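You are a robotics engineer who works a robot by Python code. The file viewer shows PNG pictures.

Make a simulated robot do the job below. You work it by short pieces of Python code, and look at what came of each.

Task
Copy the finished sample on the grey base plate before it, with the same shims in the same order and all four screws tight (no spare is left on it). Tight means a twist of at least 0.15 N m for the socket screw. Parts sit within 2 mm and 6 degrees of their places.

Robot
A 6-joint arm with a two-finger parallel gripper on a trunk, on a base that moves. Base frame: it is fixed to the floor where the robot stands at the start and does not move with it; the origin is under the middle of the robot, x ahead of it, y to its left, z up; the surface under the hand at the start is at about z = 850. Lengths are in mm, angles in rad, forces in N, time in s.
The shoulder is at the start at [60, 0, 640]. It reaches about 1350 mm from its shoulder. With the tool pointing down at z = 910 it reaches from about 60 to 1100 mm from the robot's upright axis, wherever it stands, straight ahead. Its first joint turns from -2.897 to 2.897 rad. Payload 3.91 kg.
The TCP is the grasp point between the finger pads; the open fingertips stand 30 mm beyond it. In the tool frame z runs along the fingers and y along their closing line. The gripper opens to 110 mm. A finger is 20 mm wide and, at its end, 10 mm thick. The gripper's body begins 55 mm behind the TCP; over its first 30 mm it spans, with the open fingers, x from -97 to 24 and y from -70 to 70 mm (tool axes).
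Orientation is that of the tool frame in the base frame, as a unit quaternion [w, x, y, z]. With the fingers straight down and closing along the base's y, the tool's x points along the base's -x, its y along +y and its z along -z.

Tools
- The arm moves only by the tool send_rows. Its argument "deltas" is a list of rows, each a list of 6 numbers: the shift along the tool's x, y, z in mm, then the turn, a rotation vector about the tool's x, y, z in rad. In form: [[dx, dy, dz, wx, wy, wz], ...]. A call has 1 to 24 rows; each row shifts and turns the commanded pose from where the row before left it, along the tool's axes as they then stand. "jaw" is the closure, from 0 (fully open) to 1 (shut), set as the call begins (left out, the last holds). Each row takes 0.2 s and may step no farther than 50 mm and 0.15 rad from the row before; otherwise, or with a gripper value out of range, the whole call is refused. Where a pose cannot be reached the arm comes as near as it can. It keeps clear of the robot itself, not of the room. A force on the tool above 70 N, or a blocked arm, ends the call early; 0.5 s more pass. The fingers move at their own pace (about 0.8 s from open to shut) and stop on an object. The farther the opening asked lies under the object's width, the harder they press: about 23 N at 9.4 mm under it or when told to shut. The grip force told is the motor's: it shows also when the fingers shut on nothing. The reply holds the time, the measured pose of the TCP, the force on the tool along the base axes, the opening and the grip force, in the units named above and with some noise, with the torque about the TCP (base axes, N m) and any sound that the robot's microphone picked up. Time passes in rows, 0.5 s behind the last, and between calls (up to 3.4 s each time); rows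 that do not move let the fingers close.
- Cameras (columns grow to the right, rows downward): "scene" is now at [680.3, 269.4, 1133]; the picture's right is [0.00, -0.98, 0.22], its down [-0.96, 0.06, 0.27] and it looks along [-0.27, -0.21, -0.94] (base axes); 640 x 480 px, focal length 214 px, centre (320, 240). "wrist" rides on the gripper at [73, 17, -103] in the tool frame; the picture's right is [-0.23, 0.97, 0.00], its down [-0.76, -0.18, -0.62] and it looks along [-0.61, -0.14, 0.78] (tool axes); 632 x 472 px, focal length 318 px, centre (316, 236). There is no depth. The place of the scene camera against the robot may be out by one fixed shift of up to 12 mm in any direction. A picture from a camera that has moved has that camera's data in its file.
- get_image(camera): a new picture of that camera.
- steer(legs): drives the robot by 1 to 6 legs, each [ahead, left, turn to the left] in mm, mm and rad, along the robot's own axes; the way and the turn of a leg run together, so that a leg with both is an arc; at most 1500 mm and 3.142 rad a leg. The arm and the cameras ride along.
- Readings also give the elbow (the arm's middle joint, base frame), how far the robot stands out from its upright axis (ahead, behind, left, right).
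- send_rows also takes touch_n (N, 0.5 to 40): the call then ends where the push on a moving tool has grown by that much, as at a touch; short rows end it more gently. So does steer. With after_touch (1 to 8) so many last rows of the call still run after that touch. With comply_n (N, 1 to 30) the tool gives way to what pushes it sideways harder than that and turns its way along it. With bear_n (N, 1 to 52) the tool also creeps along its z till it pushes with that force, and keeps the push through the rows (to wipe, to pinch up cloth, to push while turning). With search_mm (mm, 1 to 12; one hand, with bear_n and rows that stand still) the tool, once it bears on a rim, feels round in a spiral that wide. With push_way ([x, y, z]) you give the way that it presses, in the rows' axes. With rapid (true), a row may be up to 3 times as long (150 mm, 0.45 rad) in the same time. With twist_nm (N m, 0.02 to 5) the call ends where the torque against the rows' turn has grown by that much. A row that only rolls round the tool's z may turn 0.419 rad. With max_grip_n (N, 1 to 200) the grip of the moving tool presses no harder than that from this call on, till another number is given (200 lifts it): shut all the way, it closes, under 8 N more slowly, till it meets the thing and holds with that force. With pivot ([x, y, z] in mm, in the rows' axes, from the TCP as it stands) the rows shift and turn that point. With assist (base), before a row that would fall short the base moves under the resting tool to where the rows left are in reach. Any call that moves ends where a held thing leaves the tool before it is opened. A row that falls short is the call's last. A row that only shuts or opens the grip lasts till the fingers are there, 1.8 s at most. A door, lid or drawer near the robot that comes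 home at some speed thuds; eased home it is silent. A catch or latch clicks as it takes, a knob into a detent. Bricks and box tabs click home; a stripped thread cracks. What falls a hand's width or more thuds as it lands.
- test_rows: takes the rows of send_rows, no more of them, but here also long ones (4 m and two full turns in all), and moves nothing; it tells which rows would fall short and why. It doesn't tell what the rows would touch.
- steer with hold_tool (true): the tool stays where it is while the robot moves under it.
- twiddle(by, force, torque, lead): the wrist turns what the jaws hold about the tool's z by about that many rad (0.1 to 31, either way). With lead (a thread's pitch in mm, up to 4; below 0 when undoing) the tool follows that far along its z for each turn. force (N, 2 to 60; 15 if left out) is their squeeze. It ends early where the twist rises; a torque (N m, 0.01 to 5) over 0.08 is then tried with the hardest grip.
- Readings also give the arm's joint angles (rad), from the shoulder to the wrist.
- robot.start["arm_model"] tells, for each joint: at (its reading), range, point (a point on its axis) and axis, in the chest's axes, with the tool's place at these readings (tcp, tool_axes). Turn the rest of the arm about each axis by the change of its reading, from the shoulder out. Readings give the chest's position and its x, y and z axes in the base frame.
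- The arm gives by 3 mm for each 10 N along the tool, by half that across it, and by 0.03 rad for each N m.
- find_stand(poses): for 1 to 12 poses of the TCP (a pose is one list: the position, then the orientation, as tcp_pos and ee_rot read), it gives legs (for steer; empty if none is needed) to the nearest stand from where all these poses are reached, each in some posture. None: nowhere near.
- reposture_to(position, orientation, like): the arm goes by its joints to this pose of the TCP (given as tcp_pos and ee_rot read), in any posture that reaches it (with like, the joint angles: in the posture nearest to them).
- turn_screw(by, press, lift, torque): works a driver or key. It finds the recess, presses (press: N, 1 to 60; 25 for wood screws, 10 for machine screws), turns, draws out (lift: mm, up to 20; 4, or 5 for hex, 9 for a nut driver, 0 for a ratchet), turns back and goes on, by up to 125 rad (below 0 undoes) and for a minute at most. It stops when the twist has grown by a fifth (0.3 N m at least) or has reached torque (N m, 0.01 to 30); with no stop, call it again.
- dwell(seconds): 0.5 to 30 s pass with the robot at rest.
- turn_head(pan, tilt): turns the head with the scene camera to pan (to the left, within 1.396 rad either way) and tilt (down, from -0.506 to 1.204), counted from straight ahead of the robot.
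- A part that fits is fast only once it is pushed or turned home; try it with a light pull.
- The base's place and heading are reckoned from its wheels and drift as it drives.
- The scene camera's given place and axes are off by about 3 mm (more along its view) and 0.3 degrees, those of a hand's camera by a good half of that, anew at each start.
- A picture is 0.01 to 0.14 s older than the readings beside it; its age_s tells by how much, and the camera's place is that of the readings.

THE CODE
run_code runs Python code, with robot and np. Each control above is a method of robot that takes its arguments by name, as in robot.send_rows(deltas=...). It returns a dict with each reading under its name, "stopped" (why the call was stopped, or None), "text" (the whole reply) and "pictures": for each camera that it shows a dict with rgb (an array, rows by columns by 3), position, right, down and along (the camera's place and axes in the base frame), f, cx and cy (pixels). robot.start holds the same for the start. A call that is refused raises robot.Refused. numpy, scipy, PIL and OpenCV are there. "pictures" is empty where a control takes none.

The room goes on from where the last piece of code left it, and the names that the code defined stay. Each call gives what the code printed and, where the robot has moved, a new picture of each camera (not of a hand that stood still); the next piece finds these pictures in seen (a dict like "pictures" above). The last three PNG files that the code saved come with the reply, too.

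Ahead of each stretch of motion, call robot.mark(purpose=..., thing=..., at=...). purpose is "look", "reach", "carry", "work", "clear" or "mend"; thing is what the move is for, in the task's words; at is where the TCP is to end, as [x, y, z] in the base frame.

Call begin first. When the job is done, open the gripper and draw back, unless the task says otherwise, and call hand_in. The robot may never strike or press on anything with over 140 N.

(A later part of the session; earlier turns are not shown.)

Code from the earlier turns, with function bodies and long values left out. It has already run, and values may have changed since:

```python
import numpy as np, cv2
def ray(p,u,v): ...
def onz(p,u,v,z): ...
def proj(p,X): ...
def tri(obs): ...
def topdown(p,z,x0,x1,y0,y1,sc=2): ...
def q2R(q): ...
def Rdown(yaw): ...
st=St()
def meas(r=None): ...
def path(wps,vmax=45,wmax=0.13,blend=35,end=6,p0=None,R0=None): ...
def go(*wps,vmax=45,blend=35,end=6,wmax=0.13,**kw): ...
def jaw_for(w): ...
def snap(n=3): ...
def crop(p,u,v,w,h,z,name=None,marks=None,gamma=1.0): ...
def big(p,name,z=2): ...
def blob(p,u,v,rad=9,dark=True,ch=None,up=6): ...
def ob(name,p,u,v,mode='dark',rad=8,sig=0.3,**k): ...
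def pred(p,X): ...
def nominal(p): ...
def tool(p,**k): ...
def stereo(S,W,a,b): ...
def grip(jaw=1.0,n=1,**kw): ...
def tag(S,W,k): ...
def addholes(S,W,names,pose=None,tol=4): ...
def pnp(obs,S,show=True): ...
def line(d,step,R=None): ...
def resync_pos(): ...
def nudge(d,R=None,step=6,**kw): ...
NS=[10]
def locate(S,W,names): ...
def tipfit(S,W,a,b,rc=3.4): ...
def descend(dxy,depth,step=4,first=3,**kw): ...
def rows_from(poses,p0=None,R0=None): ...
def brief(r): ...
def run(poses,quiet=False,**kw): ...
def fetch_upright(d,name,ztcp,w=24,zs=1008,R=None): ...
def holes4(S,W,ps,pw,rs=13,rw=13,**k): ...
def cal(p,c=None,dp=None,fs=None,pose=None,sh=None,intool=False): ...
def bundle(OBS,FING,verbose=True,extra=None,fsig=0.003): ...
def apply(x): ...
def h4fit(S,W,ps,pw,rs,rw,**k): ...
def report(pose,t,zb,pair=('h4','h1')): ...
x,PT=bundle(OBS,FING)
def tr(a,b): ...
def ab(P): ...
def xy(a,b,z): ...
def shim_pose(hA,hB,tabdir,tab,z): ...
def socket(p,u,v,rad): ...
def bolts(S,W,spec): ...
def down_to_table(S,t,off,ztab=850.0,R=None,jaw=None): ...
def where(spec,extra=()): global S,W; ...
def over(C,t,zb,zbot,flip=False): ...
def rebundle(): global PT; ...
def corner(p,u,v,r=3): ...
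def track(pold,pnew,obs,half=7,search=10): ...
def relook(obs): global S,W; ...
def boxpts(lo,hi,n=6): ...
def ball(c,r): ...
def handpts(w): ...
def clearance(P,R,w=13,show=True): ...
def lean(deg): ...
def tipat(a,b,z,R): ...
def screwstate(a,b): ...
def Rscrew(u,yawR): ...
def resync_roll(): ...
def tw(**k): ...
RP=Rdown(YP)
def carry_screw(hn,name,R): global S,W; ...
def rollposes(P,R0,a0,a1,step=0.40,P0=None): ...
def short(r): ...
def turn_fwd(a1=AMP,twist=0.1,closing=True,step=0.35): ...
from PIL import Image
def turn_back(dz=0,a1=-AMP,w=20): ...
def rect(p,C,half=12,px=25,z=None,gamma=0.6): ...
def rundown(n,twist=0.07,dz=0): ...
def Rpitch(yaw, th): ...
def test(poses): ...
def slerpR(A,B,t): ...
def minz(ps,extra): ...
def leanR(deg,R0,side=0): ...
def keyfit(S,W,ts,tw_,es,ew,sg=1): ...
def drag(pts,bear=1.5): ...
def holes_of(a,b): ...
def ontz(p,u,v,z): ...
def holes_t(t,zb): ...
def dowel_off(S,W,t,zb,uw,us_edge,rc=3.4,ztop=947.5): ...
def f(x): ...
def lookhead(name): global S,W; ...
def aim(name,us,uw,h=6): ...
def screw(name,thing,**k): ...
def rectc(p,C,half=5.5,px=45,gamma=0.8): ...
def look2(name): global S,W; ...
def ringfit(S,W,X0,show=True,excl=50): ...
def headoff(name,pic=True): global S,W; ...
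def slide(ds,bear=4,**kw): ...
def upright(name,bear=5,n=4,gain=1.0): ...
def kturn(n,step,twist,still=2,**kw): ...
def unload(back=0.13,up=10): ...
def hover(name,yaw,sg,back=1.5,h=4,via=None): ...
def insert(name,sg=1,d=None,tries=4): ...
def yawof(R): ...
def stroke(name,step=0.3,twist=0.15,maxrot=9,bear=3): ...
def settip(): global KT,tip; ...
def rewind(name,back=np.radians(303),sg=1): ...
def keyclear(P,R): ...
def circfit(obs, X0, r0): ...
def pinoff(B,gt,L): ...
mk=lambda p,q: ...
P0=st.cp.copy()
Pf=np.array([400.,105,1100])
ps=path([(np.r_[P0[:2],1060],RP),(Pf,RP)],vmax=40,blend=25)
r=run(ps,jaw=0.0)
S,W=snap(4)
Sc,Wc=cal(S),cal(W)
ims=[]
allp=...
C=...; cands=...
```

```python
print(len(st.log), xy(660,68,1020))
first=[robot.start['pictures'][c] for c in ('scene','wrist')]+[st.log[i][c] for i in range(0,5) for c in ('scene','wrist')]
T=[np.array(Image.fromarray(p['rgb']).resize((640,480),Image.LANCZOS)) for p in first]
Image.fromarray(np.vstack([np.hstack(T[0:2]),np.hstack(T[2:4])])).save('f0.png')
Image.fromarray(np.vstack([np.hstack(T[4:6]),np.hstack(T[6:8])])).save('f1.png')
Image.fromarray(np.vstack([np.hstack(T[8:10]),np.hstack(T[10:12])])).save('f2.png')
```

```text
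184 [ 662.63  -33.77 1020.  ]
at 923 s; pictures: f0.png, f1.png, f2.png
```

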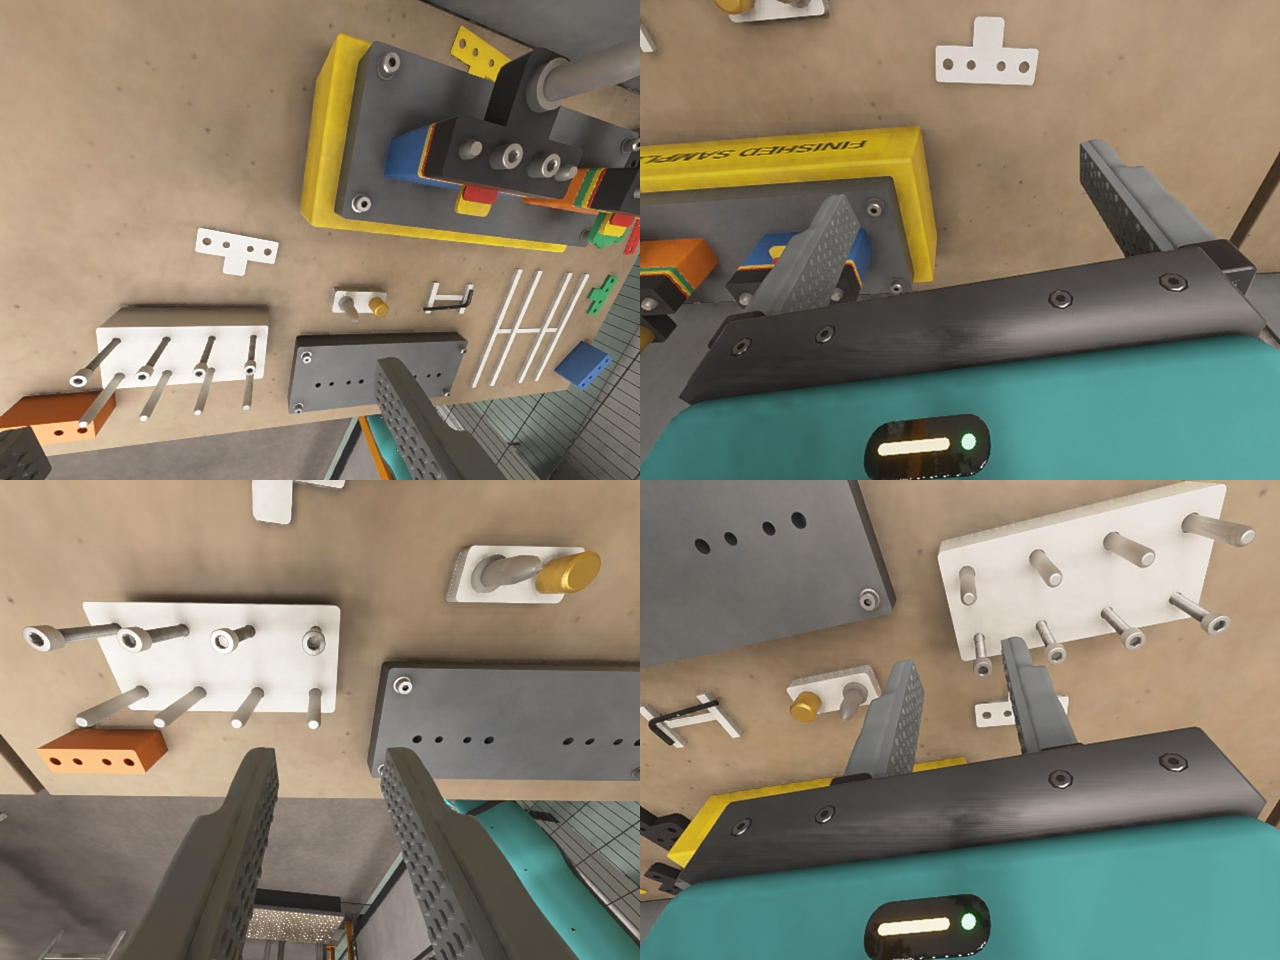

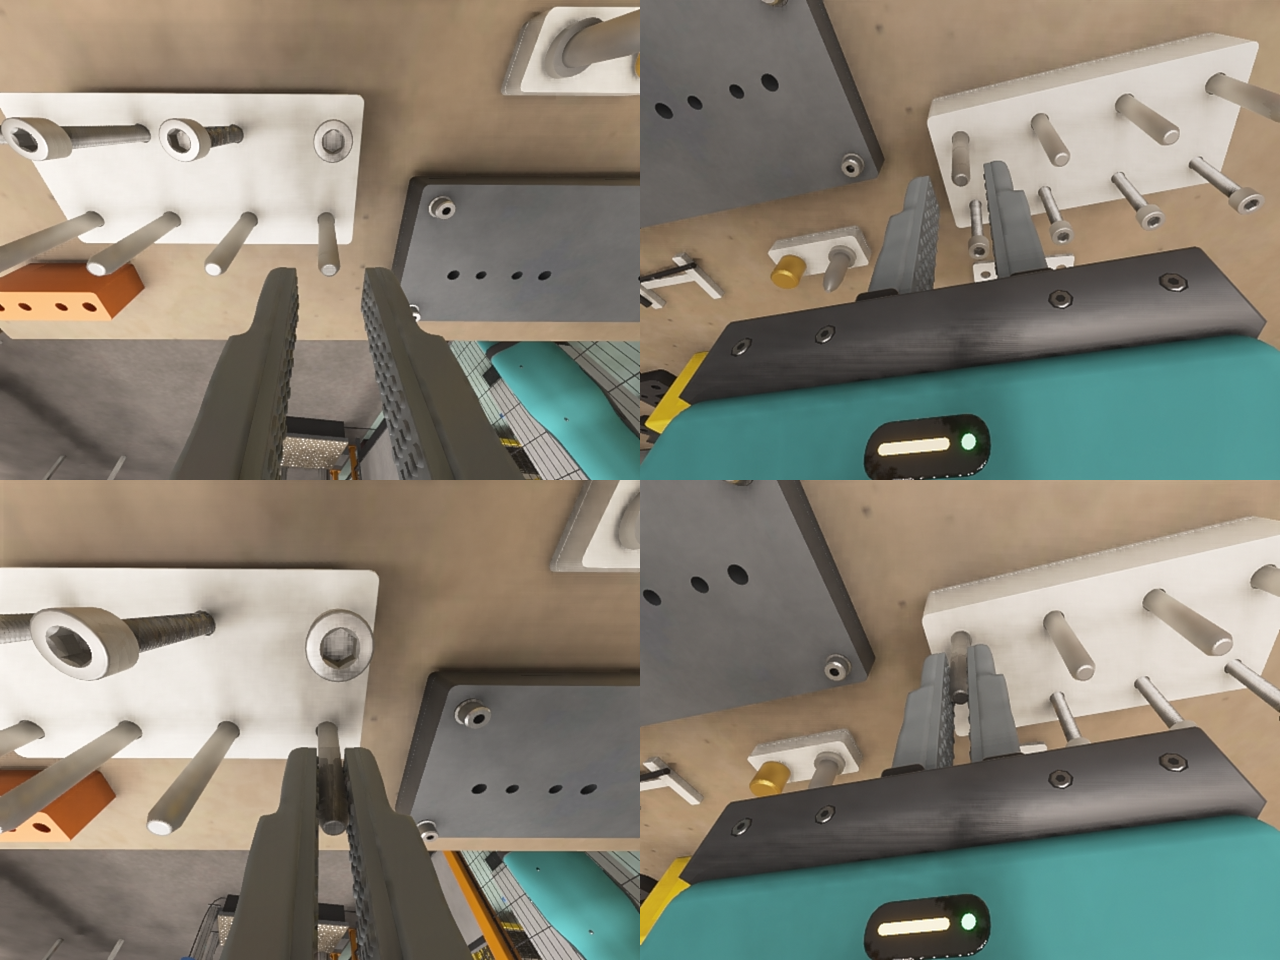

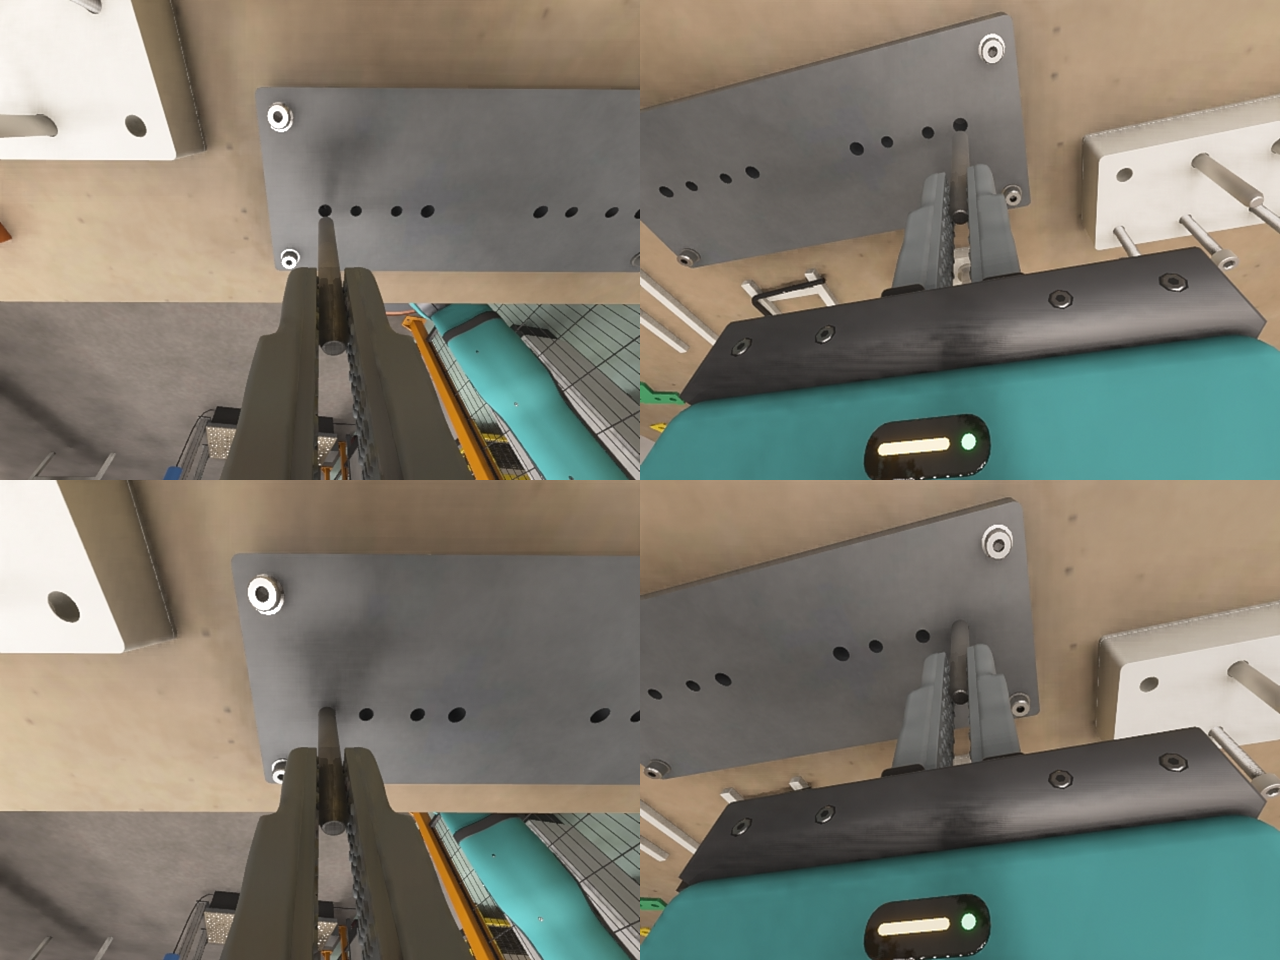

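```python
p0=robot.start['pictures']['scene'];p1=robot.start['pictures']['wrist']
print({k:ab(PT[k]) for k in ('sbolt','bolt','bolt2')})
crop(p0,520,140,240,180,5,'a.png',gamma=0.8)
crop(p1,110,280,220,130,5,'b.png',gamma=0.8)
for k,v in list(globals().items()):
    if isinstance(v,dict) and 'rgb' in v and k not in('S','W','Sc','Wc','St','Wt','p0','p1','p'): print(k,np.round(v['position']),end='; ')
```

```text
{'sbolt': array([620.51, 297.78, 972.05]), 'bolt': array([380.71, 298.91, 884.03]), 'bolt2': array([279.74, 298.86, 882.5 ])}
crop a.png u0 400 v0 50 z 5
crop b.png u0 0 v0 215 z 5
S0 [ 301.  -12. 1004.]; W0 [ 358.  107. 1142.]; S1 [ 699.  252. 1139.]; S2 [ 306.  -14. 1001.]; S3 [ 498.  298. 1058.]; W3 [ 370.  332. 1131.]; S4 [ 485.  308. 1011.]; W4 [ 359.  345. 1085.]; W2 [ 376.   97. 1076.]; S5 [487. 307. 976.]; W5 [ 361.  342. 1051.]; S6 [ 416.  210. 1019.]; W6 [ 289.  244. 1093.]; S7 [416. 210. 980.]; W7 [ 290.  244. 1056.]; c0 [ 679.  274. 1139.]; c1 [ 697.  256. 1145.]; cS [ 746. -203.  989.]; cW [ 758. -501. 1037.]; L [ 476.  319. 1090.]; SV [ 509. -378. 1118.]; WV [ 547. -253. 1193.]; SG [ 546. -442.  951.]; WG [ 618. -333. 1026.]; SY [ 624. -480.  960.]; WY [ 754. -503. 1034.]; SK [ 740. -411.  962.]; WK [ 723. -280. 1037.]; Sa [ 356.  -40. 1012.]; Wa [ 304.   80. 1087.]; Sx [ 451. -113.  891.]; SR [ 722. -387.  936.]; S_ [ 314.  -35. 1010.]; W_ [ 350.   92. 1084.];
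at 923 s; pictures: a.png, b.png
```

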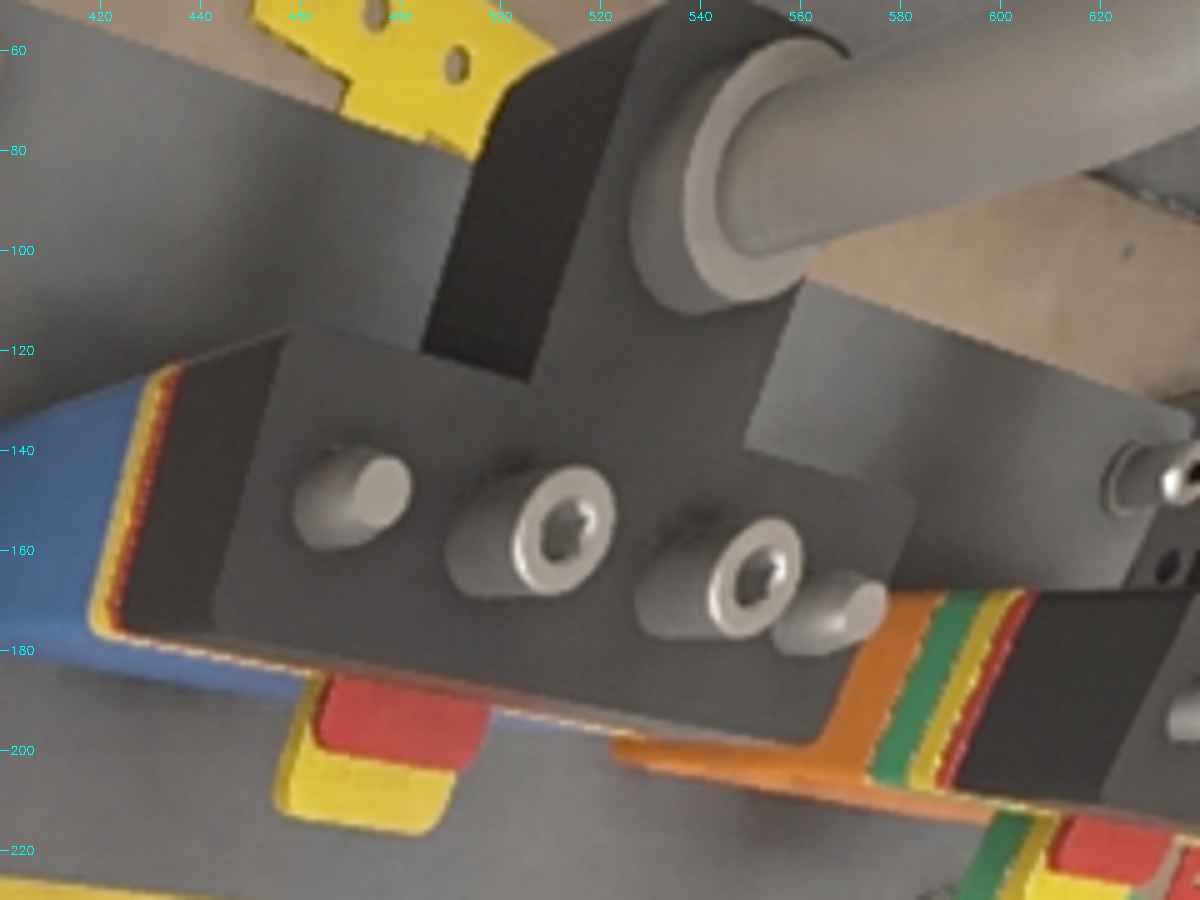

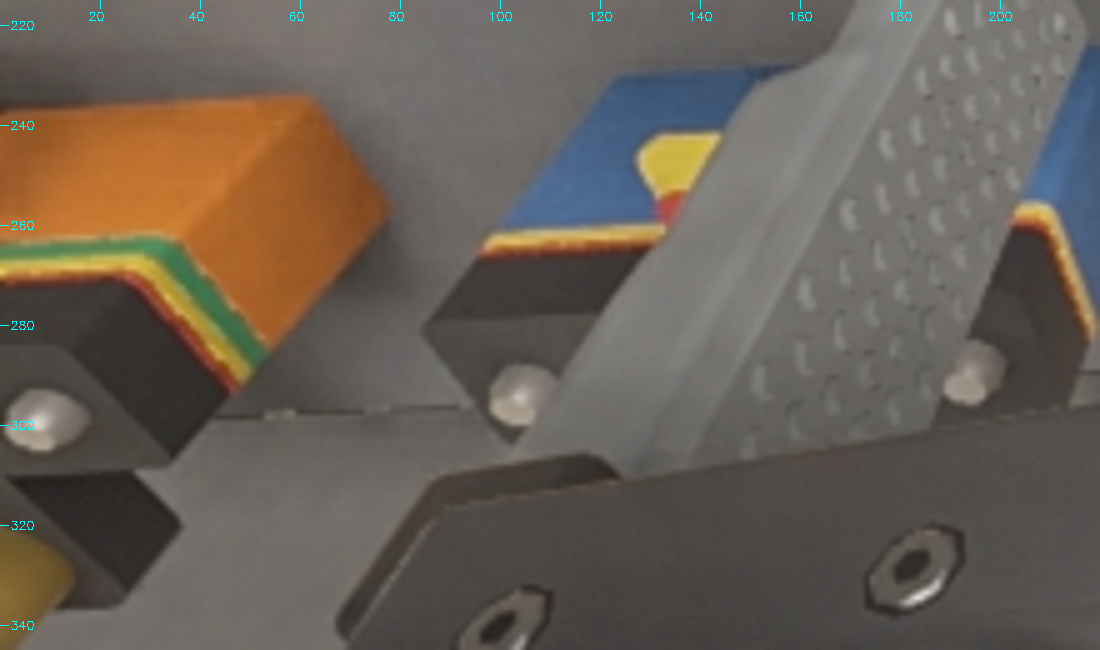

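Request:
hand_in()

```text
Handed in.
```

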